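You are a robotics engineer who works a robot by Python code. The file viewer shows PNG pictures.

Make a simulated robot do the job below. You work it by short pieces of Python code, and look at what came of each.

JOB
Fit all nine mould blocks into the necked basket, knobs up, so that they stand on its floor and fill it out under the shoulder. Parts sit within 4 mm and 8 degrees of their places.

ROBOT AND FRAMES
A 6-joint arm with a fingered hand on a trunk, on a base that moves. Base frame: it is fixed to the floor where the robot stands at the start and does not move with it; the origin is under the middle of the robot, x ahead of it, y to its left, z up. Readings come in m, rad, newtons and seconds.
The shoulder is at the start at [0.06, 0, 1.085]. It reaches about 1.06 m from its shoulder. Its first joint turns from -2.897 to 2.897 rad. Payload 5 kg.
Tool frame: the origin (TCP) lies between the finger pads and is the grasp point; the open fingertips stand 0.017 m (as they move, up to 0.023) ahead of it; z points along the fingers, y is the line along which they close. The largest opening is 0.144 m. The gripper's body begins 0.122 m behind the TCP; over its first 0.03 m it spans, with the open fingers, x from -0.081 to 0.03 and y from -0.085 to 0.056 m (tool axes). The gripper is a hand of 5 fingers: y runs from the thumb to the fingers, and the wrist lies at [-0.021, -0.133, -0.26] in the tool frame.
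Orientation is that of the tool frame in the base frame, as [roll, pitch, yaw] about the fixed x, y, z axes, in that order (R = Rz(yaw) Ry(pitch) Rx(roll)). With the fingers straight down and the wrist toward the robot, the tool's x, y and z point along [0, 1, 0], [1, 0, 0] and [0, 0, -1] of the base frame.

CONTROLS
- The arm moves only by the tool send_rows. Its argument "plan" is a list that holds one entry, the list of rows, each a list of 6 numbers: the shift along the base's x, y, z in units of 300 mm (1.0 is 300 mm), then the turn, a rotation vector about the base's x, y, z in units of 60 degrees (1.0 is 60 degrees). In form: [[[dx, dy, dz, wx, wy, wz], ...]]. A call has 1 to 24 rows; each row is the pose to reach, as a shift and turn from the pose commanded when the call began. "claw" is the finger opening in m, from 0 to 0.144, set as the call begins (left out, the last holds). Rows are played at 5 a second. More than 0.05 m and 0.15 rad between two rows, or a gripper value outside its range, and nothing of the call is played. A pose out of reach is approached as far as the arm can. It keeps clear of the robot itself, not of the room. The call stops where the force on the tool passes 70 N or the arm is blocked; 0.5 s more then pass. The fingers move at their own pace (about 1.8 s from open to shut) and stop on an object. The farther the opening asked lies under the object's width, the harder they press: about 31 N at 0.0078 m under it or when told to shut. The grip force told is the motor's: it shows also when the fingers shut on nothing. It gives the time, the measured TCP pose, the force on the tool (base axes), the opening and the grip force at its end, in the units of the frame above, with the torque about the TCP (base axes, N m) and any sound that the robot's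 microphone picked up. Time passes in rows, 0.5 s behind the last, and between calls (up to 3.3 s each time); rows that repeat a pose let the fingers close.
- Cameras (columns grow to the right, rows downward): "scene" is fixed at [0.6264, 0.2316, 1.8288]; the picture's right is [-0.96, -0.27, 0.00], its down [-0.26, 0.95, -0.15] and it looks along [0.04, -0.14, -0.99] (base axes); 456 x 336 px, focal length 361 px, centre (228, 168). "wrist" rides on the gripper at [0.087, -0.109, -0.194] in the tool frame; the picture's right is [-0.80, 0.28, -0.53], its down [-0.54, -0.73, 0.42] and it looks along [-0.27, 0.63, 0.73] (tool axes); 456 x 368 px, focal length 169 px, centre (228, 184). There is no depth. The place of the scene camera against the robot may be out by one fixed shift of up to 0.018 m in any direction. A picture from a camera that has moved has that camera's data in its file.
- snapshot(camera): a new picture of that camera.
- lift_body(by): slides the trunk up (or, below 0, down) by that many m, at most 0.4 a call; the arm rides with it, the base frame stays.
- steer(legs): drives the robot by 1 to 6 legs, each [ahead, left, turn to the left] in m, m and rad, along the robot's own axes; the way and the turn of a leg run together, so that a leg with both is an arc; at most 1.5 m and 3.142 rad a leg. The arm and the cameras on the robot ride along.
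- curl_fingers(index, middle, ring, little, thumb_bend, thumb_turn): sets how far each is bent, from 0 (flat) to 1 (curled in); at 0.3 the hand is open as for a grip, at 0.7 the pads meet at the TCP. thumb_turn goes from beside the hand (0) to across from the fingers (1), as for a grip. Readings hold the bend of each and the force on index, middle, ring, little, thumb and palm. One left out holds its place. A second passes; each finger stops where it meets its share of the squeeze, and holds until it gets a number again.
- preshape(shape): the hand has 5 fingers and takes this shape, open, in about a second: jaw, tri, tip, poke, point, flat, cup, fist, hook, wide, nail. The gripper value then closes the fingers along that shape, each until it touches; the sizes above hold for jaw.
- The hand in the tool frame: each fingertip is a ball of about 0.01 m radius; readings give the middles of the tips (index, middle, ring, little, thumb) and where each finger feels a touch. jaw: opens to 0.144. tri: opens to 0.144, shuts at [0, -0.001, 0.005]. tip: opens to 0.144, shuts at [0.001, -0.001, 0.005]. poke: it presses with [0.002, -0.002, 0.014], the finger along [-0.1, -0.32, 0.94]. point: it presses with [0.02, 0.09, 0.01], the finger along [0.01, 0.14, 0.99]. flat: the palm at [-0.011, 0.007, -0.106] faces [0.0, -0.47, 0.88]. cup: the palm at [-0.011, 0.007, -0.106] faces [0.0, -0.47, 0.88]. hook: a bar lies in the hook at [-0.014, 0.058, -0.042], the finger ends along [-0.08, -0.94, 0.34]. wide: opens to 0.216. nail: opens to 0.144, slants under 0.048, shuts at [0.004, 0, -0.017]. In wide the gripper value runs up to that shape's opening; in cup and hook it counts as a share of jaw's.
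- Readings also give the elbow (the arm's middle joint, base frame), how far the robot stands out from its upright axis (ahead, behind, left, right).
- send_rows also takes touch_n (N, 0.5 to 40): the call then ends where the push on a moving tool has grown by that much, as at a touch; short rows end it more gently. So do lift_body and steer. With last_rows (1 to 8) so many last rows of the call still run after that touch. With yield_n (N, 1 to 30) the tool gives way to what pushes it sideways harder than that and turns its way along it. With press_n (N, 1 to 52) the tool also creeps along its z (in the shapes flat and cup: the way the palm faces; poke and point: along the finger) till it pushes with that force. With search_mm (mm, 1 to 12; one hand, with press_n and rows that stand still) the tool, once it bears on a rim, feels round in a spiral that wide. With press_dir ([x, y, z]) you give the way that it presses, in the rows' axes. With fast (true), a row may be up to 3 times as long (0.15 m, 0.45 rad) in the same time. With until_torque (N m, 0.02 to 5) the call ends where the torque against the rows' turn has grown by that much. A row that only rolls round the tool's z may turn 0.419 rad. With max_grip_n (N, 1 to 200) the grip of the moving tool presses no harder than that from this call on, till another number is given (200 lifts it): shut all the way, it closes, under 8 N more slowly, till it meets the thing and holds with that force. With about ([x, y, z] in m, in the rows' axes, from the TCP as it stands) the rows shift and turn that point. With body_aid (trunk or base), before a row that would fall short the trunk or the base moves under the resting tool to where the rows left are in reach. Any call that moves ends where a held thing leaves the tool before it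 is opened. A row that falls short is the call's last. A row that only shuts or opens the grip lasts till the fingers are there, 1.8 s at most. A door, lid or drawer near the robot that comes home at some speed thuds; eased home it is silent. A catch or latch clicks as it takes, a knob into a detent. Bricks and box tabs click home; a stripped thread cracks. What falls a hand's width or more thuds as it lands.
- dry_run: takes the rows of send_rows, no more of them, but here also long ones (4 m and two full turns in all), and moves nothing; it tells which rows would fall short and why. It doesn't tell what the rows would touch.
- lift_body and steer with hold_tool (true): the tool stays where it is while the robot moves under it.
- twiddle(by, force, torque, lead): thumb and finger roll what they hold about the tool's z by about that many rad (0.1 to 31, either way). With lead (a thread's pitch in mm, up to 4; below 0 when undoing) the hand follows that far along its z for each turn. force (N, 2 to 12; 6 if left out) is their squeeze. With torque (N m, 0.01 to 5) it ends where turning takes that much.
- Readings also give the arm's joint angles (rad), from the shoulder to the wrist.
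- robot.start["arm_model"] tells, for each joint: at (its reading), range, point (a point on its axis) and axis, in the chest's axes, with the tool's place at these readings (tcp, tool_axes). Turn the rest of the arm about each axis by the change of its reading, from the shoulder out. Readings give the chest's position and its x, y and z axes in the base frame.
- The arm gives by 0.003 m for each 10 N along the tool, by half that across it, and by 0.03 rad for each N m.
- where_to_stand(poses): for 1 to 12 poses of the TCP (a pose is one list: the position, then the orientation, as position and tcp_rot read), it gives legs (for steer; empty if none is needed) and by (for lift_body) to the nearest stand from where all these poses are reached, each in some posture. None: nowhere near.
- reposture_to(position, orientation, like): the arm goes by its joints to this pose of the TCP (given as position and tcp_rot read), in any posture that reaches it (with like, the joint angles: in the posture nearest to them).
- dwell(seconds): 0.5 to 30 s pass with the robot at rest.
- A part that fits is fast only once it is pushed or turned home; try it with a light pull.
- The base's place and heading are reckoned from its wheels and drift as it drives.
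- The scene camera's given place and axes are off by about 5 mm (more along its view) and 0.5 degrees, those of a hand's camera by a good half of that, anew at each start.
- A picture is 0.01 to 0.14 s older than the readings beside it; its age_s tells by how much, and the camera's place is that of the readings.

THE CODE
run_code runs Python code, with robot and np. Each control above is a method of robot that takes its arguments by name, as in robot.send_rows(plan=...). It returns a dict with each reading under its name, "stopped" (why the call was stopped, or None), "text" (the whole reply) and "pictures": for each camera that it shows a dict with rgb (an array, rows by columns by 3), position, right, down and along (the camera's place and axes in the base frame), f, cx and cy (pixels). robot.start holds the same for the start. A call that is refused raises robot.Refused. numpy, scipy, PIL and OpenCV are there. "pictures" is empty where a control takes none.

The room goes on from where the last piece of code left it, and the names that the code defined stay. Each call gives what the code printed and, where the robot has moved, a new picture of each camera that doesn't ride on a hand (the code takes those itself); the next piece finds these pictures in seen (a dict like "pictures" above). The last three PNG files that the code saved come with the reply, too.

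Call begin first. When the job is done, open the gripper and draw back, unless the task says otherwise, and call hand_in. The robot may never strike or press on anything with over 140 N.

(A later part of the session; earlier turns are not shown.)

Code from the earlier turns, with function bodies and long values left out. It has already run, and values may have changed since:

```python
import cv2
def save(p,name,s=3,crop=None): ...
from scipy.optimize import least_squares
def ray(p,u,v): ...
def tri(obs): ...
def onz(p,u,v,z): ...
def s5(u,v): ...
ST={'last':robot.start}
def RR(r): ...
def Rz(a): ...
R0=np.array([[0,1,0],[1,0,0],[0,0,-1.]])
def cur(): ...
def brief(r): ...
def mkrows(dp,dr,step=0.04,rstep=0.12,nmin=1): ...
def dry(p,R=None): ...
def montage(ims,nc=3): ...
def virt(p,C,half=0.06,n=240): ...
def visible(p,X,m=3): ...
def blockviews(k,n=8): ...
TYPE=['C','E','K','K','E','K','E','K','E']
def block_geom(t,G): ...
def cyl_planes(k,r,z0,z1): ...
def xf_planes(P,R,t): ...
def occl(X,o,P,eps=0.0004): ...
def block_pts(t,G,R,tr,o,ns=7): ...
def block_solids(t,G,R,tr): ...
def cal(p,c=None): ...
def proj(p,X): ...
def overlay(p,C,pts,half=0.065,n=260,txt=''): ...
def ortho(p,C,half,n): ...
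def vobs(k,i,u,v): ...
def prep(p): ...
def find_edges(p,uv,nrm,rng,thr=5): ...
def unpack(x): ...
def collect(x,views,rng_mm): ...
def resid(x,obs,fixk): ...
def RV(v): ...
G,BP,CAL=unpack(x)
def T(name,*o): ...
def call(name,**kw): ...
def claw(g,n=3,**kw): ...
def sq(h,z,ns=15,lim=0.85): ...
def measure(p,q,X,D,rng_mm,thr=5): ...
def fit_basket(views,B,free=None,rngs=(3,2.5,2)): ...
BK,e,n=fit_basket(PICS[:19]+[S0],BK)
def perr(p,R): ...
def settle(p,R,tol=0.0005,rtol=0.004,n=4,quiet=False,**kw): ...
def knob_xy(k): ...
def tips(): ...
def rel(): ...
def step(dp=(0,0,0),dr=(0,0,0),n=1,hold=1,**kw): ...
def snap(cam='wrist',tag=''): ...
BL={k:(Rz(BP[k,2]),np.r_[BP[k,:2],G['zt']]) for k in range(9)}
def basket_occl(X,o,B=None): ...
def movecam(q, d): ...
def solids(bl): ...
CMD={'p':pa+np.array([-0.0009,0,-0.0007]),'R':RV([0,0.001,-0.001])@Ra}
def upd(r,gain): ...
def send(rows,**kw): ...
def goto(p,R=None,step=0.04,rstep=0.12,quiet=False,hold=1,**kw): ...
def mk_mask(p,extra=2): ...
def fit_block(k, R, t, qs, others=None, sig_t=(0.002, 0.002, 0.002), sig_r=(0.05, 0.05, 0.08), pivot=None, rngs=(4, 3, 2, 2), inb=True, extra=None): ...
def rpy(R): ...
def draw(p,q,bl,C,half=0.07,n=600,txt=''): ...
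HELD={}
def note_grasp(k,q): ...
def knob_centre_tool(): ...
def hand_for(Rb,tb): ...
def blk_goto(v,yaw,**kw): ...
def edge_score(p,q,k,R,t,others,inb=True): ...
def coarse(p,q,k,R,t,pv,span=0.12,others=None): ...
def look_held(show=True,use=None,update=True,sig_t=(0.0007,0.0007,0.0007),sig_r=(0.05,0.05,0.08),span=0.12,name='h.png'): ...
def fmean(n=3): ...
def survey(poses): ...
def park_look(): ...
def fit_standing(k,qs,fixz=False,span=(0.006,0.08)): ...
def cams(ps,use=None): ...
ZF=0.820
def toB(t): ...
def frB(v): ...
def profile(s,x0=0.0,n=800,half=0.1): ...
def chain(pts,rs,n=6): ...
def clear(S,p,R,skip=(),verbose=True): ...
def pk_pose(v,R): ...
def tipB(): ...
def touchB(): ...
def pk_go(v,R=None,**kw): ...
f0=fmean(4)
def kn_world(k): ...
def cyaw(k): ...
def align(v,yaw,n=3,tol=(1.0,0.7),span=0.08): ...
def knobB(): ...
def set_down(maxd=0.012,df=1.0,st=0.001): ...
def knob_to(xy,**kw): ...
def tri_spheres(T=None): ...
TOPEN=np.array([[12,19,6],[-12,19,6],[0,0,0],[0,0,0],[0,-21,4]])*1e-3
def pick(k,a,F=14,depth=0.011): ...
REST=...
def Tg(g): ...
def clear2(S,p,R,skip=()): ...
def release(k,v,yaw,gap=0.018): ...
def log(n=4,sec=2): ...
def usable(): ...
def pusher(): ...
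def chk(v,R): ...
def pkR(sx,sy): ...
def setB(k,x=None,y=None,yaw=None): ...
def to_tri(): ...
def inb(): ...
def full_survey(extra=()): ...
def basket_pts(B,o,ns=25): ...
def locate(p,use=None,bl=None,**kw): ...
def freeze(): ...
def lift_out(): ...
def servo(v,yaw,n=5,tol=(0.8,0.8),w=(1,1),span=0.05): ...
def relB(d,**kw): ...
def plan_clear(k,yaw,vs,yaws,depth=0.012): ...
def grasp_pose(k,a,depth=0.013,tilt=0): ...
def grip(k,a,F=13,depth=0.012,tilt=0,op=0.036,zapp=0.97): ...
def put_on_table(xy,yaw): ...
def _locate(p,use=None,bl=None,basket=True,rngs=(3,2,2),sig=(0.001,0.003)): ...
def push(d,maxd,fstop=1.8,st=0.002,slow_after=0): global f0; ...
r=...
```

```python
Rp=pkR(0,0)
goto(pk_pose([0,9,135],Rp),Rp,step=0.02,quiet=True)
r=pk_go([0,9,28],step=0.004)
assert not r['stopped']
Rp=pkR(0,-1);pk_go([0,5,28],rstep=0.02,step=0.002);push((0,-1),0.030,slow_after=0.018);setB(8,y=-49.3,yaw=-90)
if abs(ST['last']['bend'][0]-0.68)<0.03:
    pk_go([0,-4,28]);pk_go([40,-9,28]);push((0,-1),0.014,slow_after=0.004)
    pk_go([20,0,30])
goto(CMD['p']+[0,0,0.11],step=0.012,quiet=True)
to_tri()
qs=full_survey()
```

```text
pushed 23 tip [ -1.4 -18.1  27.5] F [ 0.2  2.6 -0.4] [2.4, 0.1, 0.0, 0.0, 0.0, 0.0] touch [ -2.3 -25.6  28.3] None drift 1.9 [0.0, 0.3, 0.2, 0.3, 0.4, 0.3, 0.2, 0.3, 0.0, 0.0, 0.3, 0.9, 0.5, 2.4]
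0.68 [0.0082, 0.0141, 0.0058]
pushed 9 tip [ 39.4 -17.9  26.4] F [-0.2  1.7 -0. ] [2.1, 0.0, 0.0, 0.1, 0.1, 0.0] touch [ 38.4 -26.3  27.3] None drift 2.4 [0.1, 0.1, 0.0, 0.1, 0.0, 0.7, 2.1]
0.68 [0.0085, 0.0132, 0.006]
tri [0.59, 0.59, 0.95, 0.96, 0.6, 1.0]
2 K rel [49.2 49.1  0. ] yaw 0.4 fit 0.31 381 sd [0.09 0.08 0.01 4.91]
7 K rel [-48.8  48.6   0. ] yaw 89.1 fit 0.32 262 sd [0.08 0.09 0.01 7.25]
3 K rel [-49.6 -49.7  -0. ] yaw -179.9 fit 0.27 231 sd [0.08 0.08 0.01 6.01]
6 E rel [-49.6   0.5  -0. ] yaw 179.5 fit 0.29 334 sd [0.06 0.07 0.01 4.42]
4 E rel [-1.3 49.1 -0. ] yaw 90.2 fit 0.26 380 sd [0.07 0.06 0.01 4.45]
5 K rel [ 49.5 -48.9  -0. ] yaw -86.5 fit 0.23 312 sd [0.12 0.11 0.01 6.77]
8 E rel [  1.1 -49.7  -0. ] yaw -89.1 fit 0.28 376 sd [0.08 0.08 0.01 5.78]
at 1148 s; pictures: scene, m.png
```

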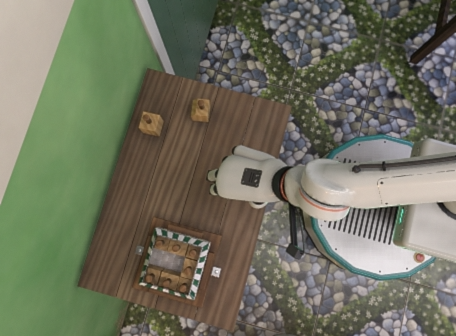

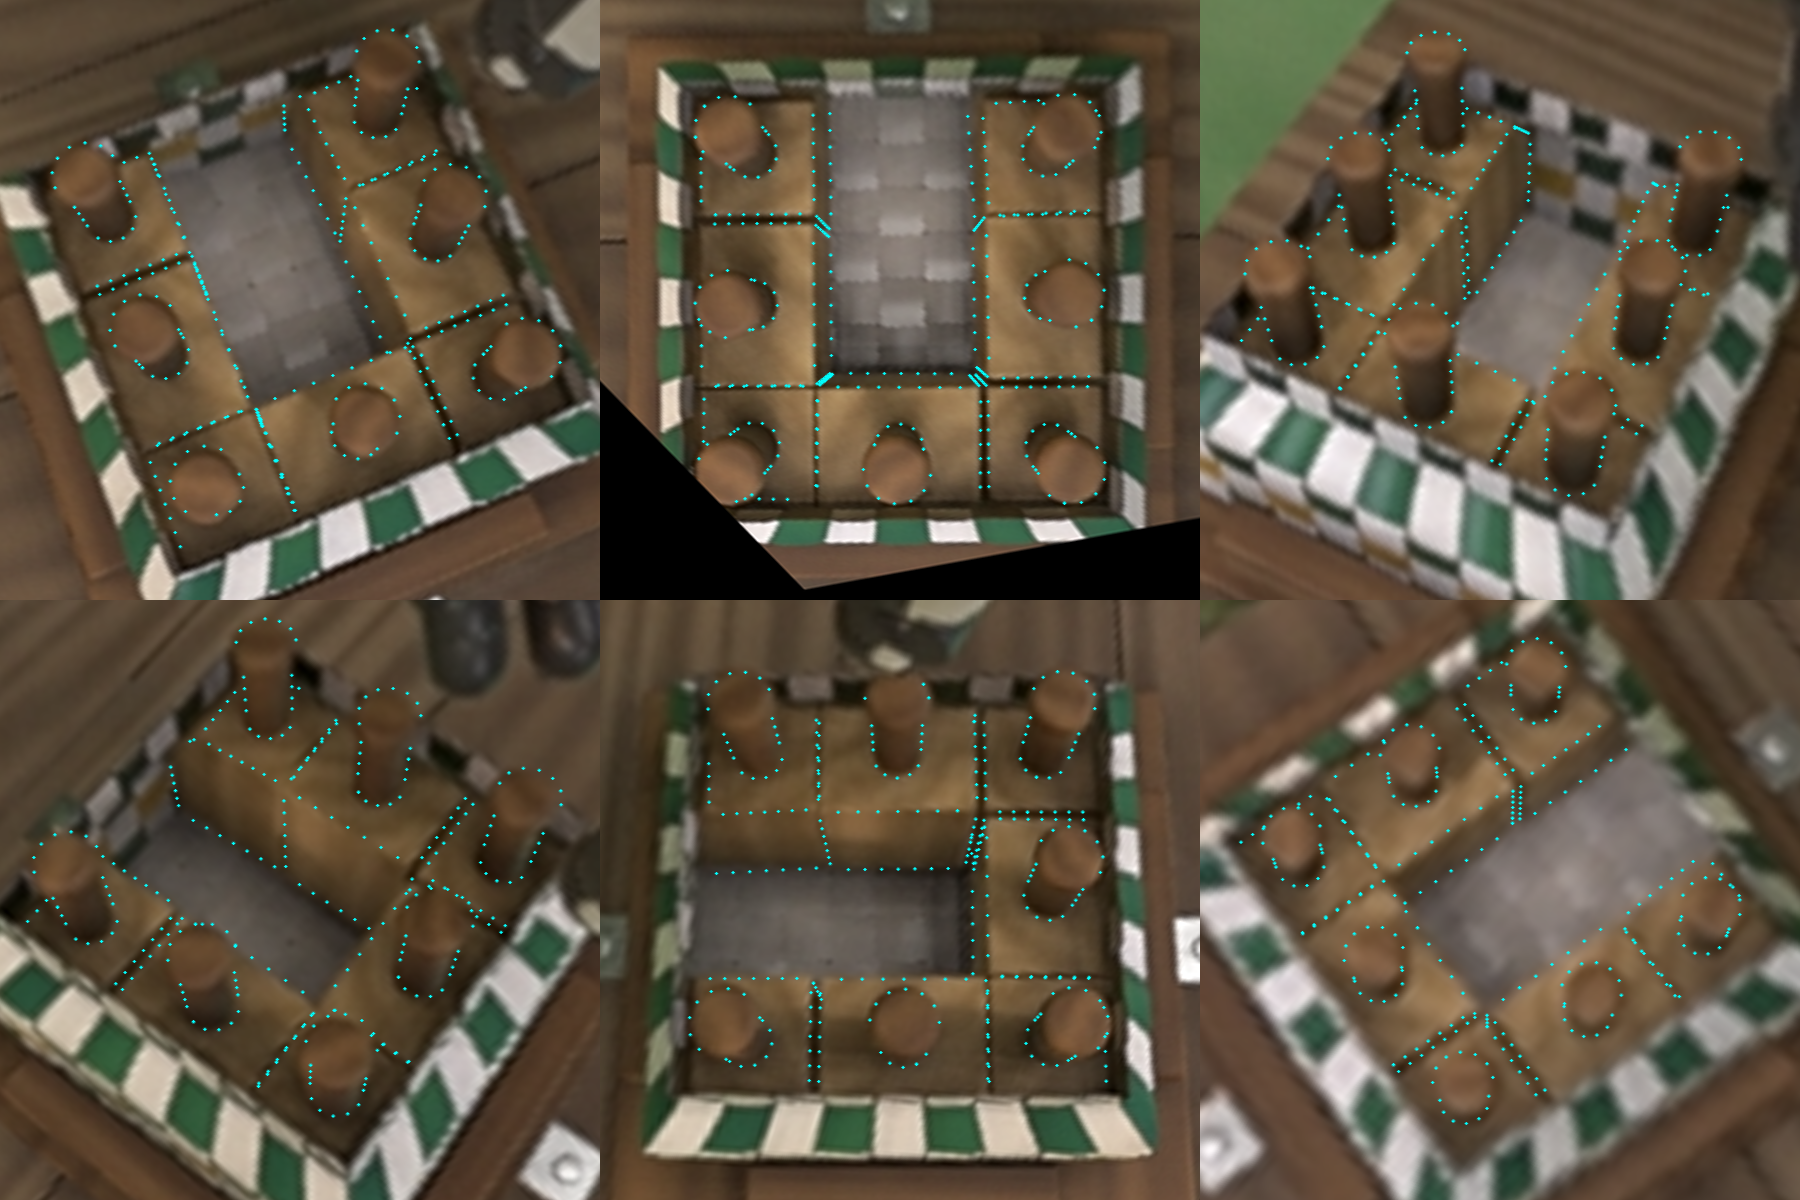

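```python
def topview(q,n=900,half=0.075,z=None,grid=True):
    z=G['H'] if z is None else z
    g=(np.arange(n)+.5-n/2)/n*2*half;u,v=np.meshgrid(g,g)
    X=np.stack([-v,-u,0*u+z],-1)@Rz(BK['yaw']).T+[BK['x'],BK['y'],ZF]
    uv=proj(q,X).astype(np.float32)-.5;im=cv2.remap(q['rgb'],uv[...,0],uv[...,1],cv2.INTER_CUBIC)
    im=(255*np.clip(im/190.,0,1)**0.8).astype(np.uint8)
    if grid:
        for a in(-0.0254,0.0254):
            c=int(n/2-a/half*n/2)
            for j in range(0,n,30):cv2.line(im,(c,j),(c,j+5),(0,255,255),1);cv2.line(im,(j,c),(j+5,c),(0,255,255),1)
    return im
save(np.hstack([topview(qs[1][1]),topview(qs[4][1])]),'m.png',1)
```

```text
at 1148 s; pictures: m.png
```

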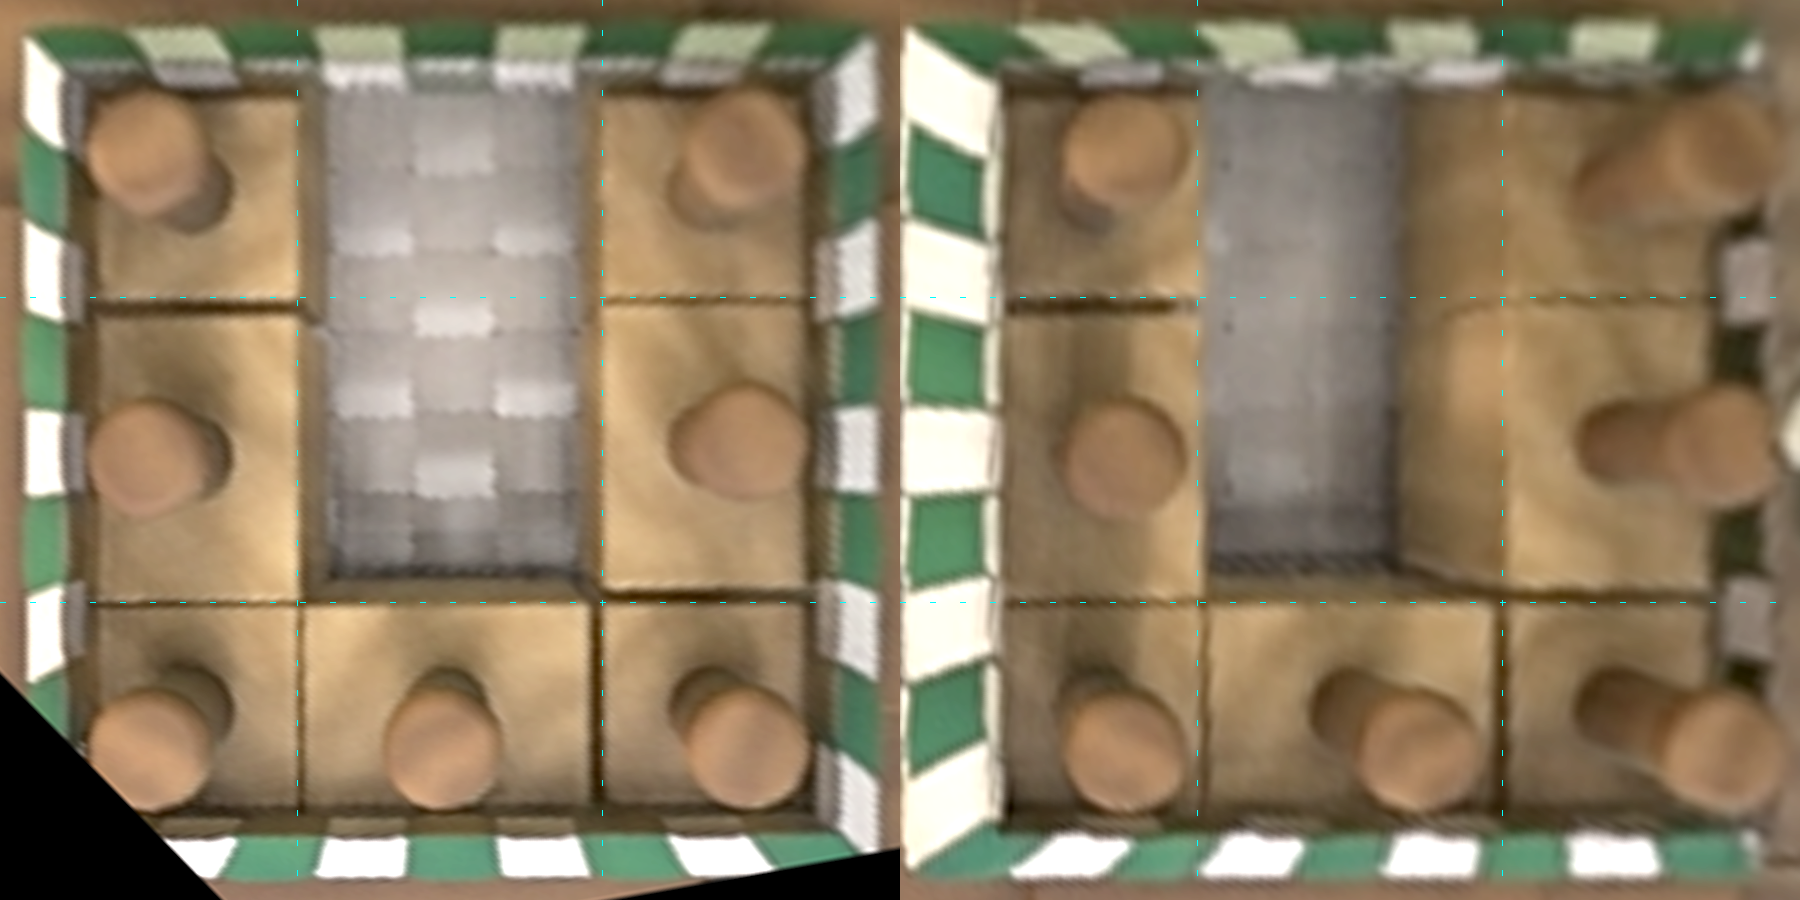

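```python
for k,(x_,y_,a_) in {2:(49.3,49.1,0),7:(-49.3,49.0,90),3:(-49.4,-49.6,180),6:(-49.4,0.6,180),4:(-1.3,49.1,90),5:(49.3,-49.5,-90),8:(1.1,-49.6,-90)}.items():setB(k,x_,y_,a_)
plan_clear(1,0,[(24,0),(30,0),(36,0),(42,0),(48,0)],[-10,0,10],depth=0.011)
if grip(1,np.radians(10),depth=0.011) and freeze() and lift_out():
    look_held()
    p_,R_=hand_for(Rz(BK['yaw']),frB([0.026,0,0.118]));t=dry(p_,R_);print(t[:100])
    if t.startswith('every'):
        blk_goto([27,-0.3,118],0,step=0.02,rstep=0.1)
        blk_goto([27,-0.3,108],0,step=0.01,quiet=True)
        servo(np.array([27,-0.3,108]),0,tol=(1.2,0.8),w=(0.5,1),span=0.08)
        for v in([27,0,0],[36,0,0],[42,0,0],[48,0,0]):
            p_,R_=hand_for(Rz(BK['yaw']),frB(np.array(v)*1e-3));print(v,clear(np.r_[tri_spheres(TOPEN),REST],p_,R_,verbose=False),dry(p_,R_)[:21])
```

```text
-10 [('k5', 7.6), ('k5', 8.1), ('neck', 6.0), ('neck', 2.5), ('neck', 1.5)]
0 [('k6', 7.8), ('neck', 11.9), ('neck', 7.3), ('neck', 3.4), ('neck', 1.5)]
10 [('k2', 7.4), ('k2', 8.0), ('neck', 6.0), ('neck', 2.5), ('neck', 1.5)]
pre-grasp cam corr [ 0.3 -0.5  0.9  0.3 -1.6 -1.1] 0.13 131 err [ 0.1 -1.1 -0.3]
t=1155.4 pos [ 0.7796 -0.0373  0.8977] rot [ 3.139 -0.003  1.747] F [0.4, -0.9, -0.5] T [0.01, 0.02, 0.0] gap 0.0368 gf 0.1 ff [0.1, 0.1, 0.1, 0.1, 0.0, 0.1] stop None
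t=1160.5 pos [ 0.7794 -0.0373  0.898 ] rot [ 3.139 -0.003  1.749] F [0.2, -0.1, 0.3] T [0.01, 0.01, 0.0] gap 0.0045 gf 9.2 ff [4.2, 6.2, 0.0, 0.0, 7.4, 0.0] stop None
[[0.0063, 0.0068, 0.0037], [-0.006, 0.0069, 0.0047], None, None, [0.0011, -0.0053, 0.0029]] [0.0001 0.0023 0.0038]
frozen 8.5 [4.0, 6.1, 0.0, 0.0, 7.4, 0.0] [0.0114, 0.0102, 0.0058] [-0.0133, 0.0105, 0.0059] [0.0001, -0.0144, 0.0038]
lifted [3.8 6.  7.1] [[0.0061, 0.0075, 0.0038], [-0.006, 0.0061, 0.005], None, None, [0.0012, -0.0056, 0.0028]]
cam corr [-0.3 -0.7 -0.3 -1.   0.9 -0.7] 0.09 88 | block rpy [1.94 2.63 3.74] fit 0.11 82 score 23.5 sd [0.5 0.3 0.7 4.5 6.1 5.9]
   in hand: rpy [ 1.8   2.7  -6.17] t [ 2.7  6.8 93. ] gh 89.1 | bottom rel basket mm [  51.7 -422.2  121. ]
every row is in reach
fingertips at the last pose, as now bent (base frame): [[0.757, 0.401, 1.026],
t=1172.2 pos [0.7496 0.3858 1.0297] rot [3.098 0.035 1.684] F [-0.5, 0.3, -0.7] T [-0.02, 0.01, 0.01] gap 0.012 gf 7.5 ff [3.8, 5.3, 0.0, 0.0, 6.5, 0.0] stop None
cam corr [-0.3  0.6  0.6  1.3  0.3  2.2] 0.24 394 | block rpy [0.69 1.05 1.2 ] fit 0.11 87 score 25.4 sd [0.3 0.3 0.4 4.3 4.7 5.9]
   in hand: rpy [ 2.4   3.7  -5.12] t [ 3.5  3.2 93.1] gh 89.1 | bottom rel basket mm [ 23.9   0.4 106.9]
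cam corr [-1.1 -0.   2.4  1.3  0.1  0.8] 0.24 390 | block rpy [ 0.14 -0.17 -0.34] fit 0.11 83 score 26.1 sd [0.4 0.3 0.5 4.5 5.3 6. ]
   in hand: rpy [ 2.48  3.54 -5.42] t [ 3.1  4.7 93.1] gh 89.3 | bottom rel basket mm [ 28.3  -0.1 110.2]
ok [1.3 0.2 2.2] [-0.1  0.2  0.3]
[27, 0, 0] {'neck': 15.7, 'b2': 18.7, 'k2': 8.4, 'b6': 20.6, 'k6': 6.5, 'b4': 21.3, 'k4': 24.2, 'b5': 21.8, 'k5': 15.6, 'b8': 22.6, 'k8': 21.1} every row is in reach
[36, 0, 0] {'neck': 8.5, 'b2': 18.7, 'k2': 9.9, 'k6': 14.3, 'b4': 25.0, 'k4': 23.9, 'b5': 21.8, 'k5': 15.3, 'b8': 22.6, 'k8': 20.5} every row is in reach
[42, 0, 0] {'neck': 4.5, 'b2': 18.7, 'k2': 11.4, 'k6': 19.8, 'b4': 25.0, 'k4': 24.0, 'b5': 21.8, 'k5': 16.3, 'b8': 22.6, 'k8': 20.4} every row is in reach
[48, 0, 0] {'neck': 1.8, 'b2': 18.7, 'k2': 13.3, 'b4': 25.0, 'k4': 24.7, 'b5': 21.8, 'k5': 18.3, 'b8': 22.6, 'k8': 20.9} every row is in reach
at 1174 s; pictures: scene, h.png
```

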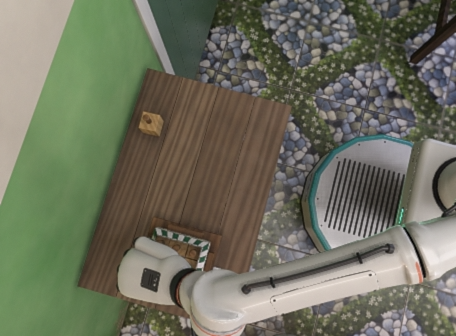

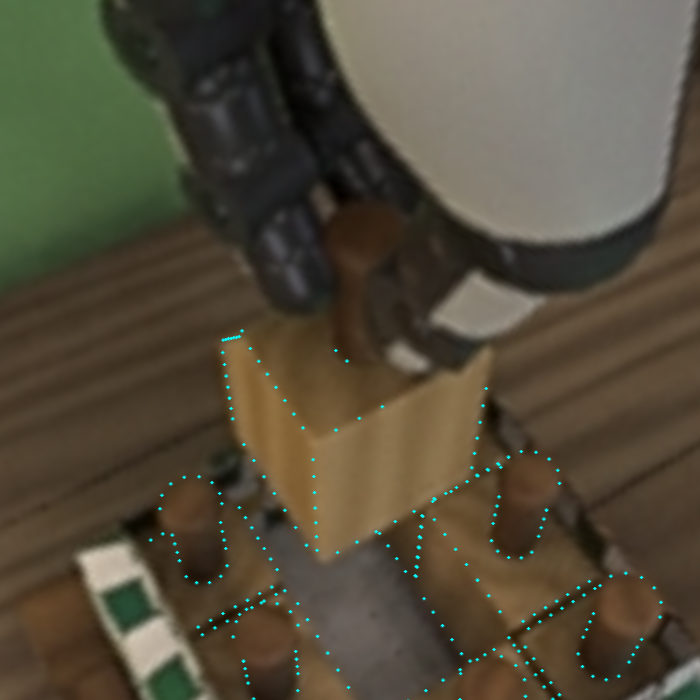

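```python
relB([-1,0,-38])
ok=servo(np.array([27,-0.3,71]),0,tol=(0.8,0.7),w=(0.3,1))
if ok:
    r=relB([0,0,-20],step=0.002,touch_n=3)
    if not r['stopped']: r=relB([0,0,-46],step=0.003,touch_n=3.5)
    look_held(span=0.04,update=False,name='h2.png')
```

```text
moved [-1, 0, -38] knob [ 19.   -0.3 158.9] [0.2, 0.3, -1.3] [3.9, 5.5, 0.0, 0.0, 6.4, 0.1] 
cam corr [-0.6  0.5 -0.8  0.3 -0.5  1.4] 0.27 344 | block rpy [-0.17  0.09  0.4 ] fit 0.09 83 score 23.6 sd [0.4 0.3 0.5 5.  5.2 5.2]
   in hand: rpy [ 2.34  3.69 -4.59] t [ 2.8  5.  93.1] gh 88.6 | bottom rel basket mm [26.2 -1.2 69.6]
cam corr [-1.   1.   1.7  1.   0.7  2.3] 0.24 357 | block rpy [-0.34  0.12  0.26] fit 0.11 85 score 24.1 sd [0.4 0.3 0.4 5.  5.3 5.2]
   in hand: rpy [ 2.12  3.66 -4.78] t [ 2.3  4.8 93.4] gh 89.0 | bottom rel basket mm [26.7  0.3 72.7]
ok [-0.3  0.6  1.7] [ 0.3 -0.1 -0.3]
moved [0, 0, -20] knob [ 19.6   0.  140.2] [-0.1, -0.1, -1.0] [4.0, 5.5, 0.0, 0.0, 6.4, 0.1] 
moved [0, 0, -46] knob [20.5 -0.3 94.4] [-0.9, 0.4, -0.2] [4.0, 5.5, 0.0, 0.0, 6.2, 0.1] 
cam corr [-1.2  0.2  0.6 -3.5 -1.3  0.9] 0.28 298 | block rpy [-0.13 -1.49  0.29] fit 0.13 52 score 18.3 sd [ 0.4  0.3  0.5 13.6  8.3 12.1]
   in hand: rpy [ 2.59  2.16 -4.75] t [ 3.5  5.7 93.1] gh 89.2 | bottom rel basket mm [28.5 -1.4  5.6]
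at 1183 s; pictures: scene, h.png, h2.png
```

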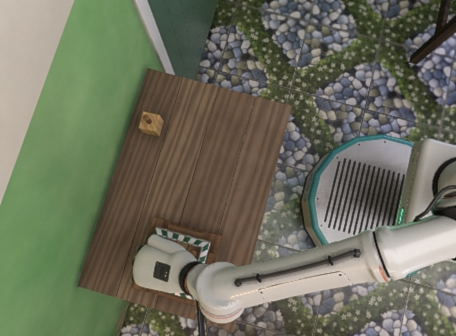

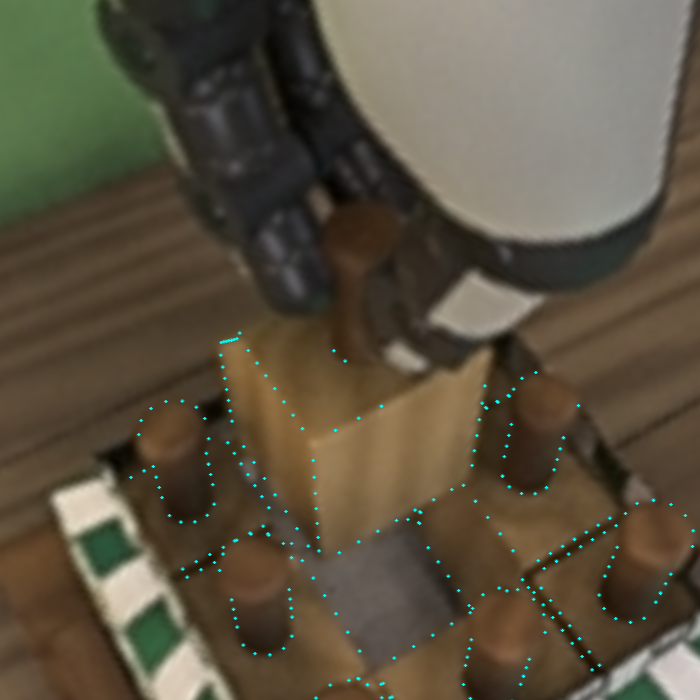

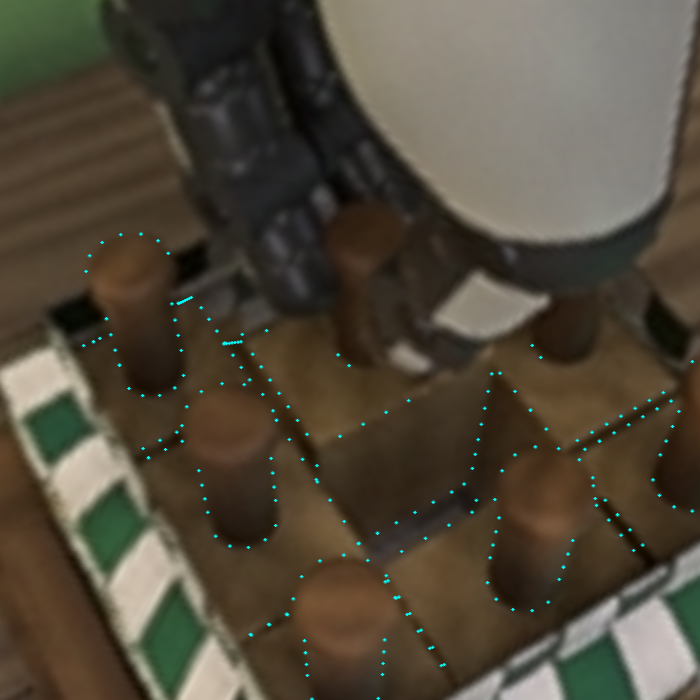

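```python
r=relB([0,0,-3],step=0.002)
if not r['stopped']: r=relB([15,0,0],step=0.002,touch_n=3.5)
if not r['stopped']:
    set_down();clear(np.r_[tri_spheres(TOPEN),REST],*cur())
    if release(1,(42,0),0,gap=0.015):
        goto(np.r_[CMD['p'][:2],1.0],quiet=True)
        s=park_look();fit_standing(1,[(s,cal(s))],fixz=True)
        save(draw(s,cal(s),BL,frB([0,0,0.06]),0.1,600),'m.png',1)
        pusher();r=call('curl_fingers',little=0.0);print(r['bend'],r['fingertips'][0])
        Rx=RV([0.05,0,0])@RV([0,-0.49,0])@R0
        chk([-4,0,24],pkR(0,0));chk([-3,0,22],Rx);chk([13,0,22],Rx);chk([13,0,24],Rx);chk([13,0,22],pkR(0,0))
```

```text
moved [0, 0, -3] knob [19.5 -0.  91.7] [0.4, -1.3, -0.8] [3.9, 5.5, 0.0, 0.0, 6.2, 0.0] 
moved [15, 0, 0] knob [34.4 -0.4 91.4] [-0.1, -0.3, -1.2] [4.0, 5.4, 0.0, 0.0, 6.2, 0.0] 
set down after 5 mm [ 0.1 -0.1  1.4] knob [33.3  1.  86.7] [3.9, 5.8, 0.0, 0.0, 6.3, 0.1]
clear {'neck': 4.5, 'b2': 18.0, 'k2': 11.6, 'k6': 18.2, 'b4': 24.3, 'k4': 23.9, 'b5': 20.6, 'k5': 15.5, 'b8': 21.7, 'k8': 20.3}
released 0.0144 [0.0, 0.1, 0.0, 0.0, 0.0, 0.0] [0.3, 0.3, 0.3]
1 E rel [40.4 -2.4  0. ] yaw 0.6 fit 0.25 76 sd [ 0.19  0.31  0.01 15.  ]
[0.68, 0.0, 0.0, 0.0, 0.74, 0.06] [0.0088, 0.0146, 0.0057]
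[0.68, 0.0, 0.0, 0.0, 0.74, 0.06] [0.0088, 0.0146, 0.0057]
[-4, 0, 24] {'floor': 14.7, 'k2': 10.7, 'b7': 23.0, 'k7': 12.8, 'b3': 22.5, 'k3': 18.5, 'b6': 11.2, 'k6': 10.1, 'b4': 15.1, 'k4': 9.5, 'k5': 12.4, 'b8': 14.3, 'k8': 20.0, 'b1': 7.7, 'k1': 18.0} every row is in reach fingertips at the 
[-3, 0, 22] {'floor': 12.6, 'k2': 12.0, 'b7': 22.0, 'k7': 8.8, 'b3': 21.5, 'k3': 14.7, 'b6': 9.8, 'k6': 6.3, 'b4': 15.0, 'k4': 8.0, 'k5': 12.8, 'b8': 14.2, 'k8': 18.0, 'b1': 7.7, 'k1': 18.9} every row is in reach fingertips at the 
[13, 0, 22] {'floor': 12.6, 'b2': 18.0, 'k2': 7.7, 'k7': 9.2, 'k3': 13.1, 'k6': 15.9, 'b4': 15.0, 'k4': 8.3, 'b5': 17.0, 'k5': 13.5, 'b8': 14.2, 'k8': 21.7, 'b1': -8.3, 'k1': 3.2} every row is in reach fingertips at the 
[13, 0, 24] {'floor': 14.6, 'b2': 18.0, 'k2': 9.7, 'k7': 11.2, 'k3': 15.1, 'k6': 17.4, 'b4': 15.1, 'k4': 10.3, 'b5': 17.0, 'k5': 15.4, 'b8': 14.3, 'k8': 21.9, 'b1': -8.3, 'k1': 2.9} every row is in reach fingertips at the 
[13, 0, 22] {'floor': 12.7, 'b2': 17.6, 'k2': 6.4, 'k7': 12.0, 'k3': 15.5, 'k6': 17.3, 'b4': 15.0, 'k4': 8.7, 'b5': 16.7, 'k5': 12.9, 'b8': 14.2, 'k8': 21.9, 'b1': -9.3, 'k1': 1.2} every row is in reach fingertips at the
at 1215 s; pictures: scene, m.png
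```

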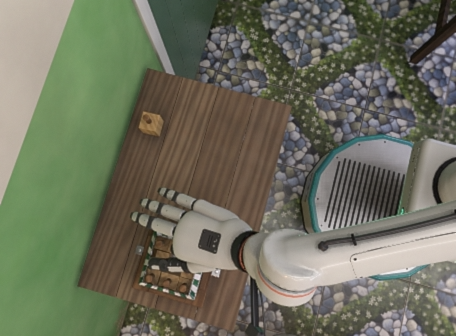

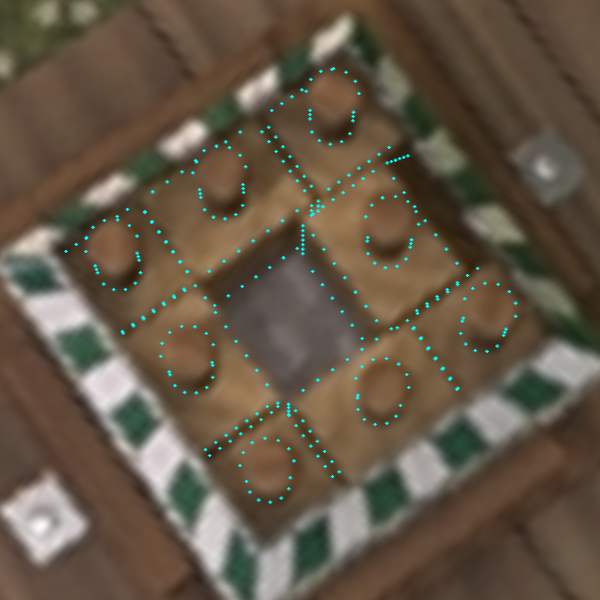

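```python
Rp=Rx
goto(pk_pose([-2,-1,135],Rp),Rp,step=0.02,quiet=True)
r=pk_go([-2,-1,22],step=0.004)
assert not r['stopped']
push((1,0),0.021,slow_after=0.008);setB(1,x=49.3,y=-1.4,yaw=0)
goto(CMD['p']+[-0.003,0,0.0],step=0.003,quiet=True)
r=goto(CMD['p']+[0,0,0.115],step=0.008,quiet=True);print(r['finger forces'],r['bend'])
to_tri()
ps=survey([([0.84,0.30,0.975],0),([0.76,0.33,0.975],-0.7),([0.78,0.33,0.975],0)]);ps.append(park_look())
qs=cams(ps,use=list(BL));fit_standing(1,qs,fixz=True,span=(0.002,0.03))
save(np.hstack([topview(qs[0][1]),topview(qs[1][1])]),'m.png',1)
```

```text
pushed 17 tip [13.9 -1.3 21. ] F [-2.6  0.1  0.1] [1.5, 0.1, 0.0, 0.0, 0.0, 0.0] touch [26.3 -0.5 43.9] None drift 1.8 [0.0, 0.0, 0.1, 0.2, 0.2, 0.1, 0.1, 0.1, 0.3, 0.2, 0.5, 1.1, 1.5]
0.68 [0.0082, 0.0126, 0.0058]
[0.0, 0.0, 0.0, 0.0, 0.1, 0.1] [0.68, 0.0, 0.0, 0.0, 0.74, 0.06]
tri [0.59, 0.59, 0.95, 0.96, 0.59, 1.0]
1 E rel [49.4  0.7 -0. ] yaw 0.8 fit 0.24 305 sd [0.07 0.09 0.01 4.88]
at 1256 s; pictures: scene, m.png
```

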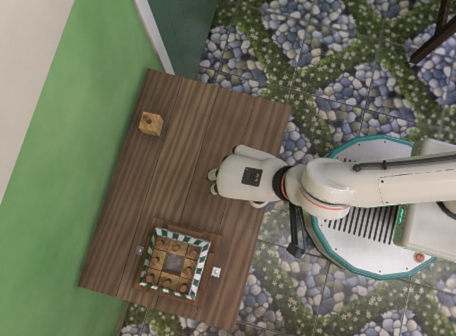

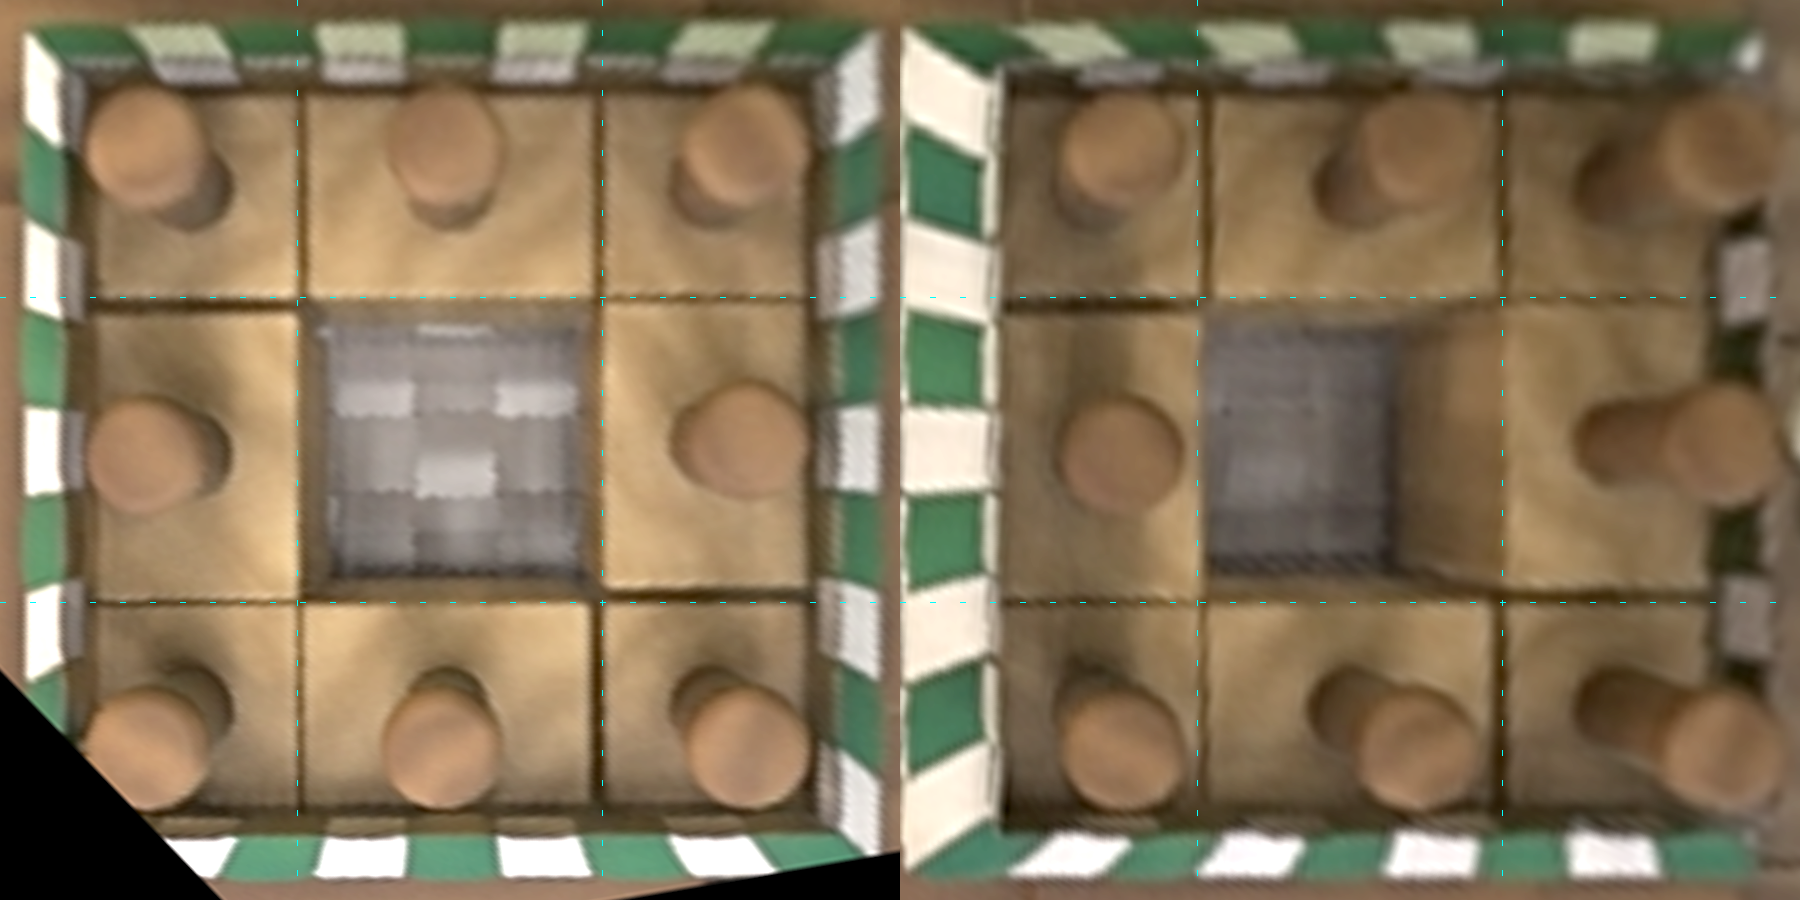

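```python
setB(1,49.3,0.6,0)
TO=TOPEN.copy()
for nm,T in(('closed',[[12,10,6],[-12,10,6],[0,0,0],[0,0,0],[0,-14.5,4]]),('open',[[12,15,6],[-12,15,6],[0,0,0],[0,0,0],[0,-18,4]])):
    TOPEN=np.array(T)*1e-3;print(nm)
    plan_clear(0,0,[(0,0)],[0,15,25,30,35,40,45,50,55,60],depth=0.010)
TOPEN=TO
for a in(-50,-40,-30,30,40,45):
    pg,Rg=grasp_pose(0,np.radians(a),0.012,0.11);o=clear2(np.r_[tri_spheres(Tg(30)),REST],pg,Rg)
    print(a,dry(pg+[0,0,0.04],Rg)[:12],'|',dry(pg,Rg)[:12],o.get('wall'))
```

```text
closed
0 [('k6', -1.9)]
15 [('k6', -0.0)]
25 [('k1', 1.9)]
30 [('k1', 1.6)]
35 [('k1', 1.7)]
40 [('k1', 2.0)]
45 [('k1', 2.8)]
50 [('k4', 2.3)]
55 [('k4', 1.7)]
60 [('k4', 1.4)]
open
0 [('k6', -4.8)]
15 [('k6', -2.4)]
25 [('k1', -2.2)]
30 [('k1', -2.1)]
35 [('k1', -1.6)]
40 [('k1', -0.6)]
45 [('k1', 0.8)]
50 [('k4', 0.1)]
55 [('k4', -1.2)]
60 [('k4', -2.0)]
-50 every row is | every row is 20.5
-40 every row is | every row is 16.4
-30 every row is | every row is 13.7
30 every row is | every row is 5.0
40 every row is | every row is -1.1
45 every row is | every row is -3.5
at 1256 s; pictures: scene
```

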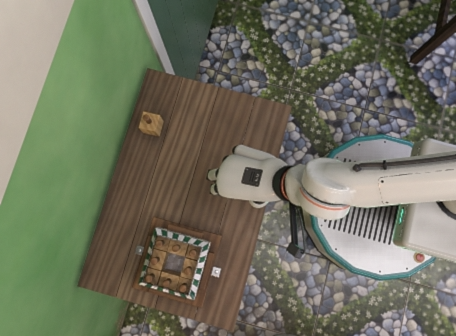

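```python
def grasp_pose(k,a,depth=0.013,tilt=0):
    Rg=Rz(a)@RV([0,-tilt,0])@R0;return kn_world(k)+[0,0,-depth]-Rg@[0,0.003,0.005],Rg
for tl in(0,0.08,0.14,0.2):
    Rh=Rz(np.radians(-45)+BK['yaw'])@RV([0,-tl,0])@R0;ph=frB([0,0,G['H']+G['hk']-0.011])-Rh@[0,0.002,0.005];row=[]
    for T in([[12,10,6],[-12,10,6],[0,0,0],[0,0,0],[0,-14.5,4]],[[12,16,6],[-12,16,6],[0,0,0],[0,0,0],[0,-19,4]]):
        o=clear(np.r_[tri_spheres(np.array(T)*1e-3),REST],ph,Rh,verbose=False);row.append(sorted(o.items(),key=lambda a:a[1])[:3])
    pg,Rg=grasp_pose(0,np.radians(-43),0.011,tl);o=clear2(np.r_[tri_spheres(Tg(32)),REST],pg,Rg)
    print(tl,row,'wall',o.get('wall'),dry(pg+[0,0,0.065],Rg)[:12],dry(pg,Rg)[:12],dry(ph+[0,0,0.12],Rh)[:12],dry(ph,Rh)[:12])
```

```text
0 [[('k8', 2.6), ('k1', 2.8), ('k4', 9.3)], [('k8', 0.2), ('k1', 0.8), ('k4', 8.7)]] wall 11.2 every row is every row is every row is every row is
0.08 [[('k8', 3.8), ('k1', 3.9), ('k4', 8.8)], [('k8', 1.2), ('k1', 1.5), ('k7', 6.4)]] wall 14.1 every row is every row is every row is every row is
0.14 [[('k8', 4.8), ('k1', 4.8), ('k7', 8.2)], [('k8', 2.0), ('k1', 2.2), ('k7', 4.1)]] wall 16.5 every row is every row is every row is every row is
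0.2 [[('k1', 5.7), ('k8', 5.9), ('k7', 6.3)], [('k7', 1.9), ('k8', 2.9), ('k1', 3.1)]] wall 18.9 every row is every row is every row is every row is
at 1256 s; pictures: scene
```

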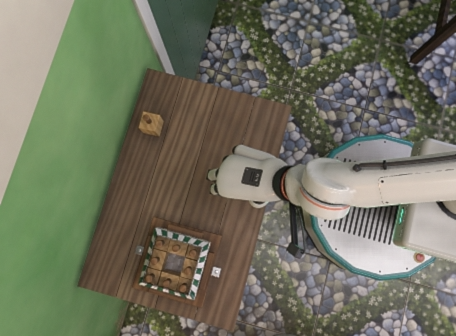

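```python
TCL=np.array([[12,10,6],[-12,10,6],[0,0,0],[0,0,0],[0,-14.5,4]])*1e-3
TO2=np.array([[12,16,6],[-12,16,6],[0,0,0],[0,0,0],[0,-19,4]])*1e-3
if grip(0,np.radians(-43),depth=0.011,tilt=0.14,op=0.032,zapp=0.965) and freeze():
    r=goto(CMD['p']+[0,0,0.008],step=0.002);print(r['touch'])
    if min(np.array(r['finger forces'])[[0,1,4]])>1:
        r=goto(CMD['p']+[-0.03,0.01,0.02],step=0.005,quiet=True)
        r=goto([0.78,0.15,1.035],step=0.014,quiet=True)
        look_held()
        p_,R_=hand_for(Rz(BK['yaw']),frB([0,0,0.118]));t=dry(p_,R_);print(t[:100])
        if t.startswith('every'):
            blk_goto([0,-0.2,118],0,step=0.02,rstep=0.1)
            blk_goto([0,-0.2,110],0,step=0.01,quiet=True)
            servo(np.array([0,-0.2,110]),0,tol=(1.2,0.8),span=0.08)
            p_,R_=hand_for(Rz(BK['yaw']),frB([0,0,0]))
            for T in(TCL,TO2):print(clear(np.r_[tri_spheres(T),REST],p_,R_,verbose=False))
```

```text
pre-grasp cam corr [ 0.6  0.8 -0.5  0.4 -1.2 -0. ] 0.1 60 err [1.5 0.2 1.2]
t=1264.2 pos [0.9093 0.043  0.8977] rot [ 3.003 -0.001  0.819] F [0.1, 0.1, -0.3] T [-0.03, 0.0, -0.02] gap 0.0326 gf 0.1 ff [0.0, 0.0, 0.0, 0.0, 0.0, 0.1] stop None
t=1269.1 pos [0.9093 0.043  0.8976] rot [ 3.004 -0.001  0.819] F [0.0, 0.4, 0.0] T [0.01, 0.0, 0.02] gap 0.0065 gf 8.8 ff [1.6, 6.0, 0.0, 0.0, 7.1, 0.0] stop None
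[[0.0035, 0.0045, 0.0009], [-0.0085, 0.0093, 0.0027], None, None, [-0.0022, -0.0051, 0.0033]] [-0.004   0.0027  0.0023]
frozen 7.3 [1.2, 6.5, 0.0, 0.0, 7.2, 0.0] [0.0118, 0.0073, 0.0049] [-0.0124, 0.0153, 0.0058] [0.0002, -0.0137, 0.0037]
at 1271 s; pictures: scene
```

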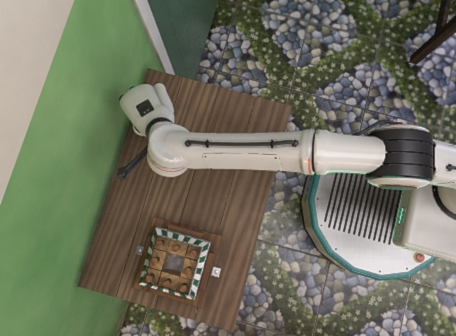

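```python
p=snap();q=cal(p)
r=claw(0.03,8);print(r['finger forces'])
assert max(r['finger forces'])<1
HELD.clear();BL[0]=(Rz(BP[0,2]),np.r_[BP[0,:2],G['zt']])
p=snap();q=cal(p)
Rn,tn,e,n,sd=fit_block(0,*BL[0],[(p,q)],{},(0.005,0.005,0.0003),(1e-4,1e-4,0.2));print(tn-BL[0][1],rpy(Rn),e,n);BL[0]=(Rn,tn)
kt=q['tR'].T@(kn_world(0)-[0,0,0.011]-q['tp']);print('knob in tool',kt*1e3)
save(draw(p,q,{0:BL[0]},tn+[0,0,0.06],0.07,600),'m.png',1)
```

```text
[0.1, 0.1, 0.0, 0.0, 0.0, 0.1]
[ 0.0019 -0.003   0.0001] [ 0.    0.   -0.42] 0.13577295612881368 67
knob in tool [-1.398   4.8676  5.5517]
at 1274 s; pictures: scene, m.png
```

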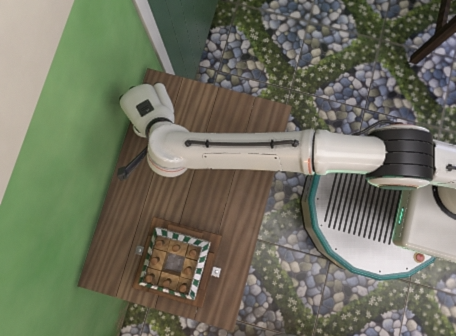

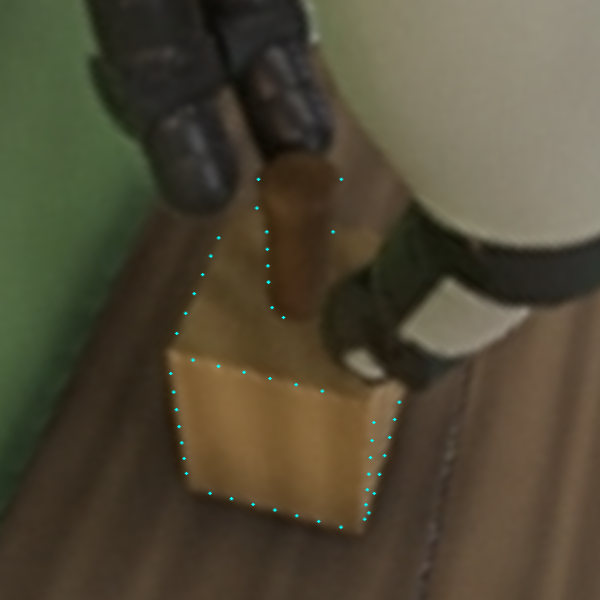

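```python
Rn_=Rz(np.radians(-2.5))@CMD['R']
goto(CMD['p']+CMD['R']@np.array([-0.0017,0.0027,0.0])+[0,0,-0.0015],Rn_,step=0.002,rstep=0.02,quiet=True)
p=snap();q=cal(p);print('knob in tool',q['tR'].T@(kn_world(0)-[0,0,0.012]-q['tp'])*1e3)
r=claw(0.0,22,max_grip_n=13);brief(r);print(r['touch'],knob_centre_tool())
p=snap();q=cal(p);note_grasp(0,q)
okf=freeze()
```

```text
knob in tool [-0.0039  1.6443  7.1149]
t=1280.3 pos [0.9106 0.04   0.8985] rot [3.004 0.    0.779] F [-0.6, -0.8, -0.2] T [0.0, 0.0, 0.03] gap 0.0044 gf 12.6 ff [7.1, 6.4, 0.0, 0.1, 10.9, 0.1] stop None
[[0.0064, 0.0083, 0.0041], [-0.0073, 0.0065, 0.004], None, None, [0.0003, -0.0042, 0.0049]] [0.     0.0037 0.0043]
frozen 12.8 [7.6, 7.0, 0.0, 0.0, 11.6, 0.0] [0.0115, 0.011, 0.0046] [-0.0134, 0.0119, 0.0047] [-0.0006, -0.0133, 0.0041]
at 1282 s; pictures: scene
```

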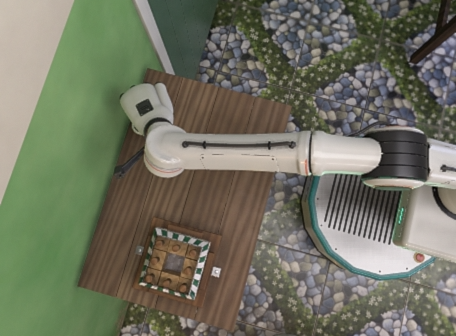

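```python
r=goto(CMD['p']+[0,0,0.008],step=0.002);print(r['touch'])
if min(np.array(r['finger forces'])[[0,1,4]])>1:
    r=goto(CMD['p']+[-0.03,0.01,0.02],step=0.005,quiet=True)
    r=goto([0.78,0.15,1.035],step=0.014,quiet=True)
    look_held()
    p_,R_=hand_for(Rz(BK['yaw']),frB([0,0,0.118]));t=dry(p_,R_);print(t[:100])
    if t.startswith('every'):
        blk_goto([0,-0.2,118],0,step=0.02,rstep=0.1)
        blk_goto([0,-0.2,110],0,step=0.01,quiet=True)
        servo(np.array([0,-0.2,110]),0,tol=(1.2,0.8),span=0.08)
        p_,R_=hand_for(Rz(BK['yaw']),frB([0,0,0]))
        for T in(TCL,TO2):print(clear(np.r_[tri_spheres(T),REST],p_,R_,verbose=False))
```

```text
t=1283.7 pos [0.9091 0.0407 0.9046] rot [3.004 0.    0.779] F [-0.9, 0.3, -0.4] T [0.0, 0.02, 0.02] gap 0.0119 gf 13.1 ff [7.6, 6.9, 0.1, 0.0, 11.4, 0.0] stop None
[[0.0066, 0.0073, 0.0048], [-0.0065, 0.0069, 0.0042], None, None, [-0.0002, -0.0039, 0.0047]]
cam corr [-0.3  1.6 -0.4  1.9  0.1 -0.5] 0.36 78 | block rpy [-0.07 -4.41 -0.33] fit 0.12 66 score 24.1 sd [0.3 0.4 0.5 4.7 4.7 7.1]
   in hand: rpy [ 5.42  1.14 45.18] t [ 2.6 -1.6 94.2] gh 90.1 | bottom rel basket mm [  56.5 -242.9  120.1]
every row is in reach
fingertips at the last pose, as now bent (base frame): [[0.745, 0.395, 1.028],
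t=1292.0 pos [0.7286 0.3954 1.0332] rot [3.063 0.053 0.782] F [-0.1, -0.1, -0.9] T [0.01, 0.0, 0.01] gap 0.0118 gf 13.0 ff [7.9, 7.0, 0.1, 0.0, 11.2, 0.0] stop None
cam corr [-0.3  1.1  0.6  0.1  0.8 -2.2] 0.26 374 | block rpy [ 0.1   0.25 -0.08] fit 0.13 72 score 25.0 sd [0.4 0.9 1.3 5.4 5.2 6.9]
   in hand: rpy [ 5.56  1.15 45.45] t [ 3.7 -2.5 96.2] gh 89.9 | bottom rel basket mm [  0.1   1.3 109.5]
cam corr [-1.6  0.2  1.1 -1.   1.2  0.1] 0.23 381 | block rpy [-0.55 -0.01 -0.55] fit 0.1 67 score 24.4 sd [0.4 0.8 1.1 4.7 4.9 6.3]
   in hand: rpy [ 5.23  1.5  44.44] t [ 5.1 -3.8 92.5] gh 92.1 | bottom rel basket mm [ -2.    1.5 112.3]
cam corr [-1.8  0.7 -0.1  0.6  1.5 -0.4] 0.22 403 | block rpy [-0.02  0.1  -0.78] fit 0.11 69 score 25.5 sd [0.3 0.6 1.  4.5 4.6 6. ]
   in hand: rpy [ 5.26  1.44 44.25] t [ 5.  -3.7 90.9] gh 89.0 | bottom rel basket mm [ -1.    1.  112.5]
cam corr [-0.5  0.9  0.1  0.4 -0.7  2. ] 0.23 361 | block rpy [ 0.03 -0.07  0.15] fit 0.1 68 score 26.4 sd [0.4 0.6 0.9 4.5 5.  5.8]
   in hand: rpy [ 4.82  1.58 44.03] t [ 3.7 -4.1 89.1] gh 87.1 | bottom rel basket mm [  0.6   0.9 111.3]
ok [0.6 1.1 1.3] [-0.   0.1 -0.1]
{'b2': 23.9, 'b7': 16.1, 'k7': 8.1, 'b3': 24.8, 'b6': 13.0, 'k6': 9.1, 'b4': 13.3, 'k4': 8.4, 'k5': 24.2, 'b8': 16.5, 'k8': 3.6, 'b1': 15.6, 'k1': 2.5}
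{'b7': 13.2, 'k7': 3.8, 'b6': 11.2, 'k6': 8.8, 'b4': 11.5, 'k4': 8.5, 'b5': 24.8, 'k5': 18.7, 'b8': 15.3, 'k8': 1.0, 'b1': 14.4, 'k1': -0.2}
at 1295 s; pictures: scene, h.png
```

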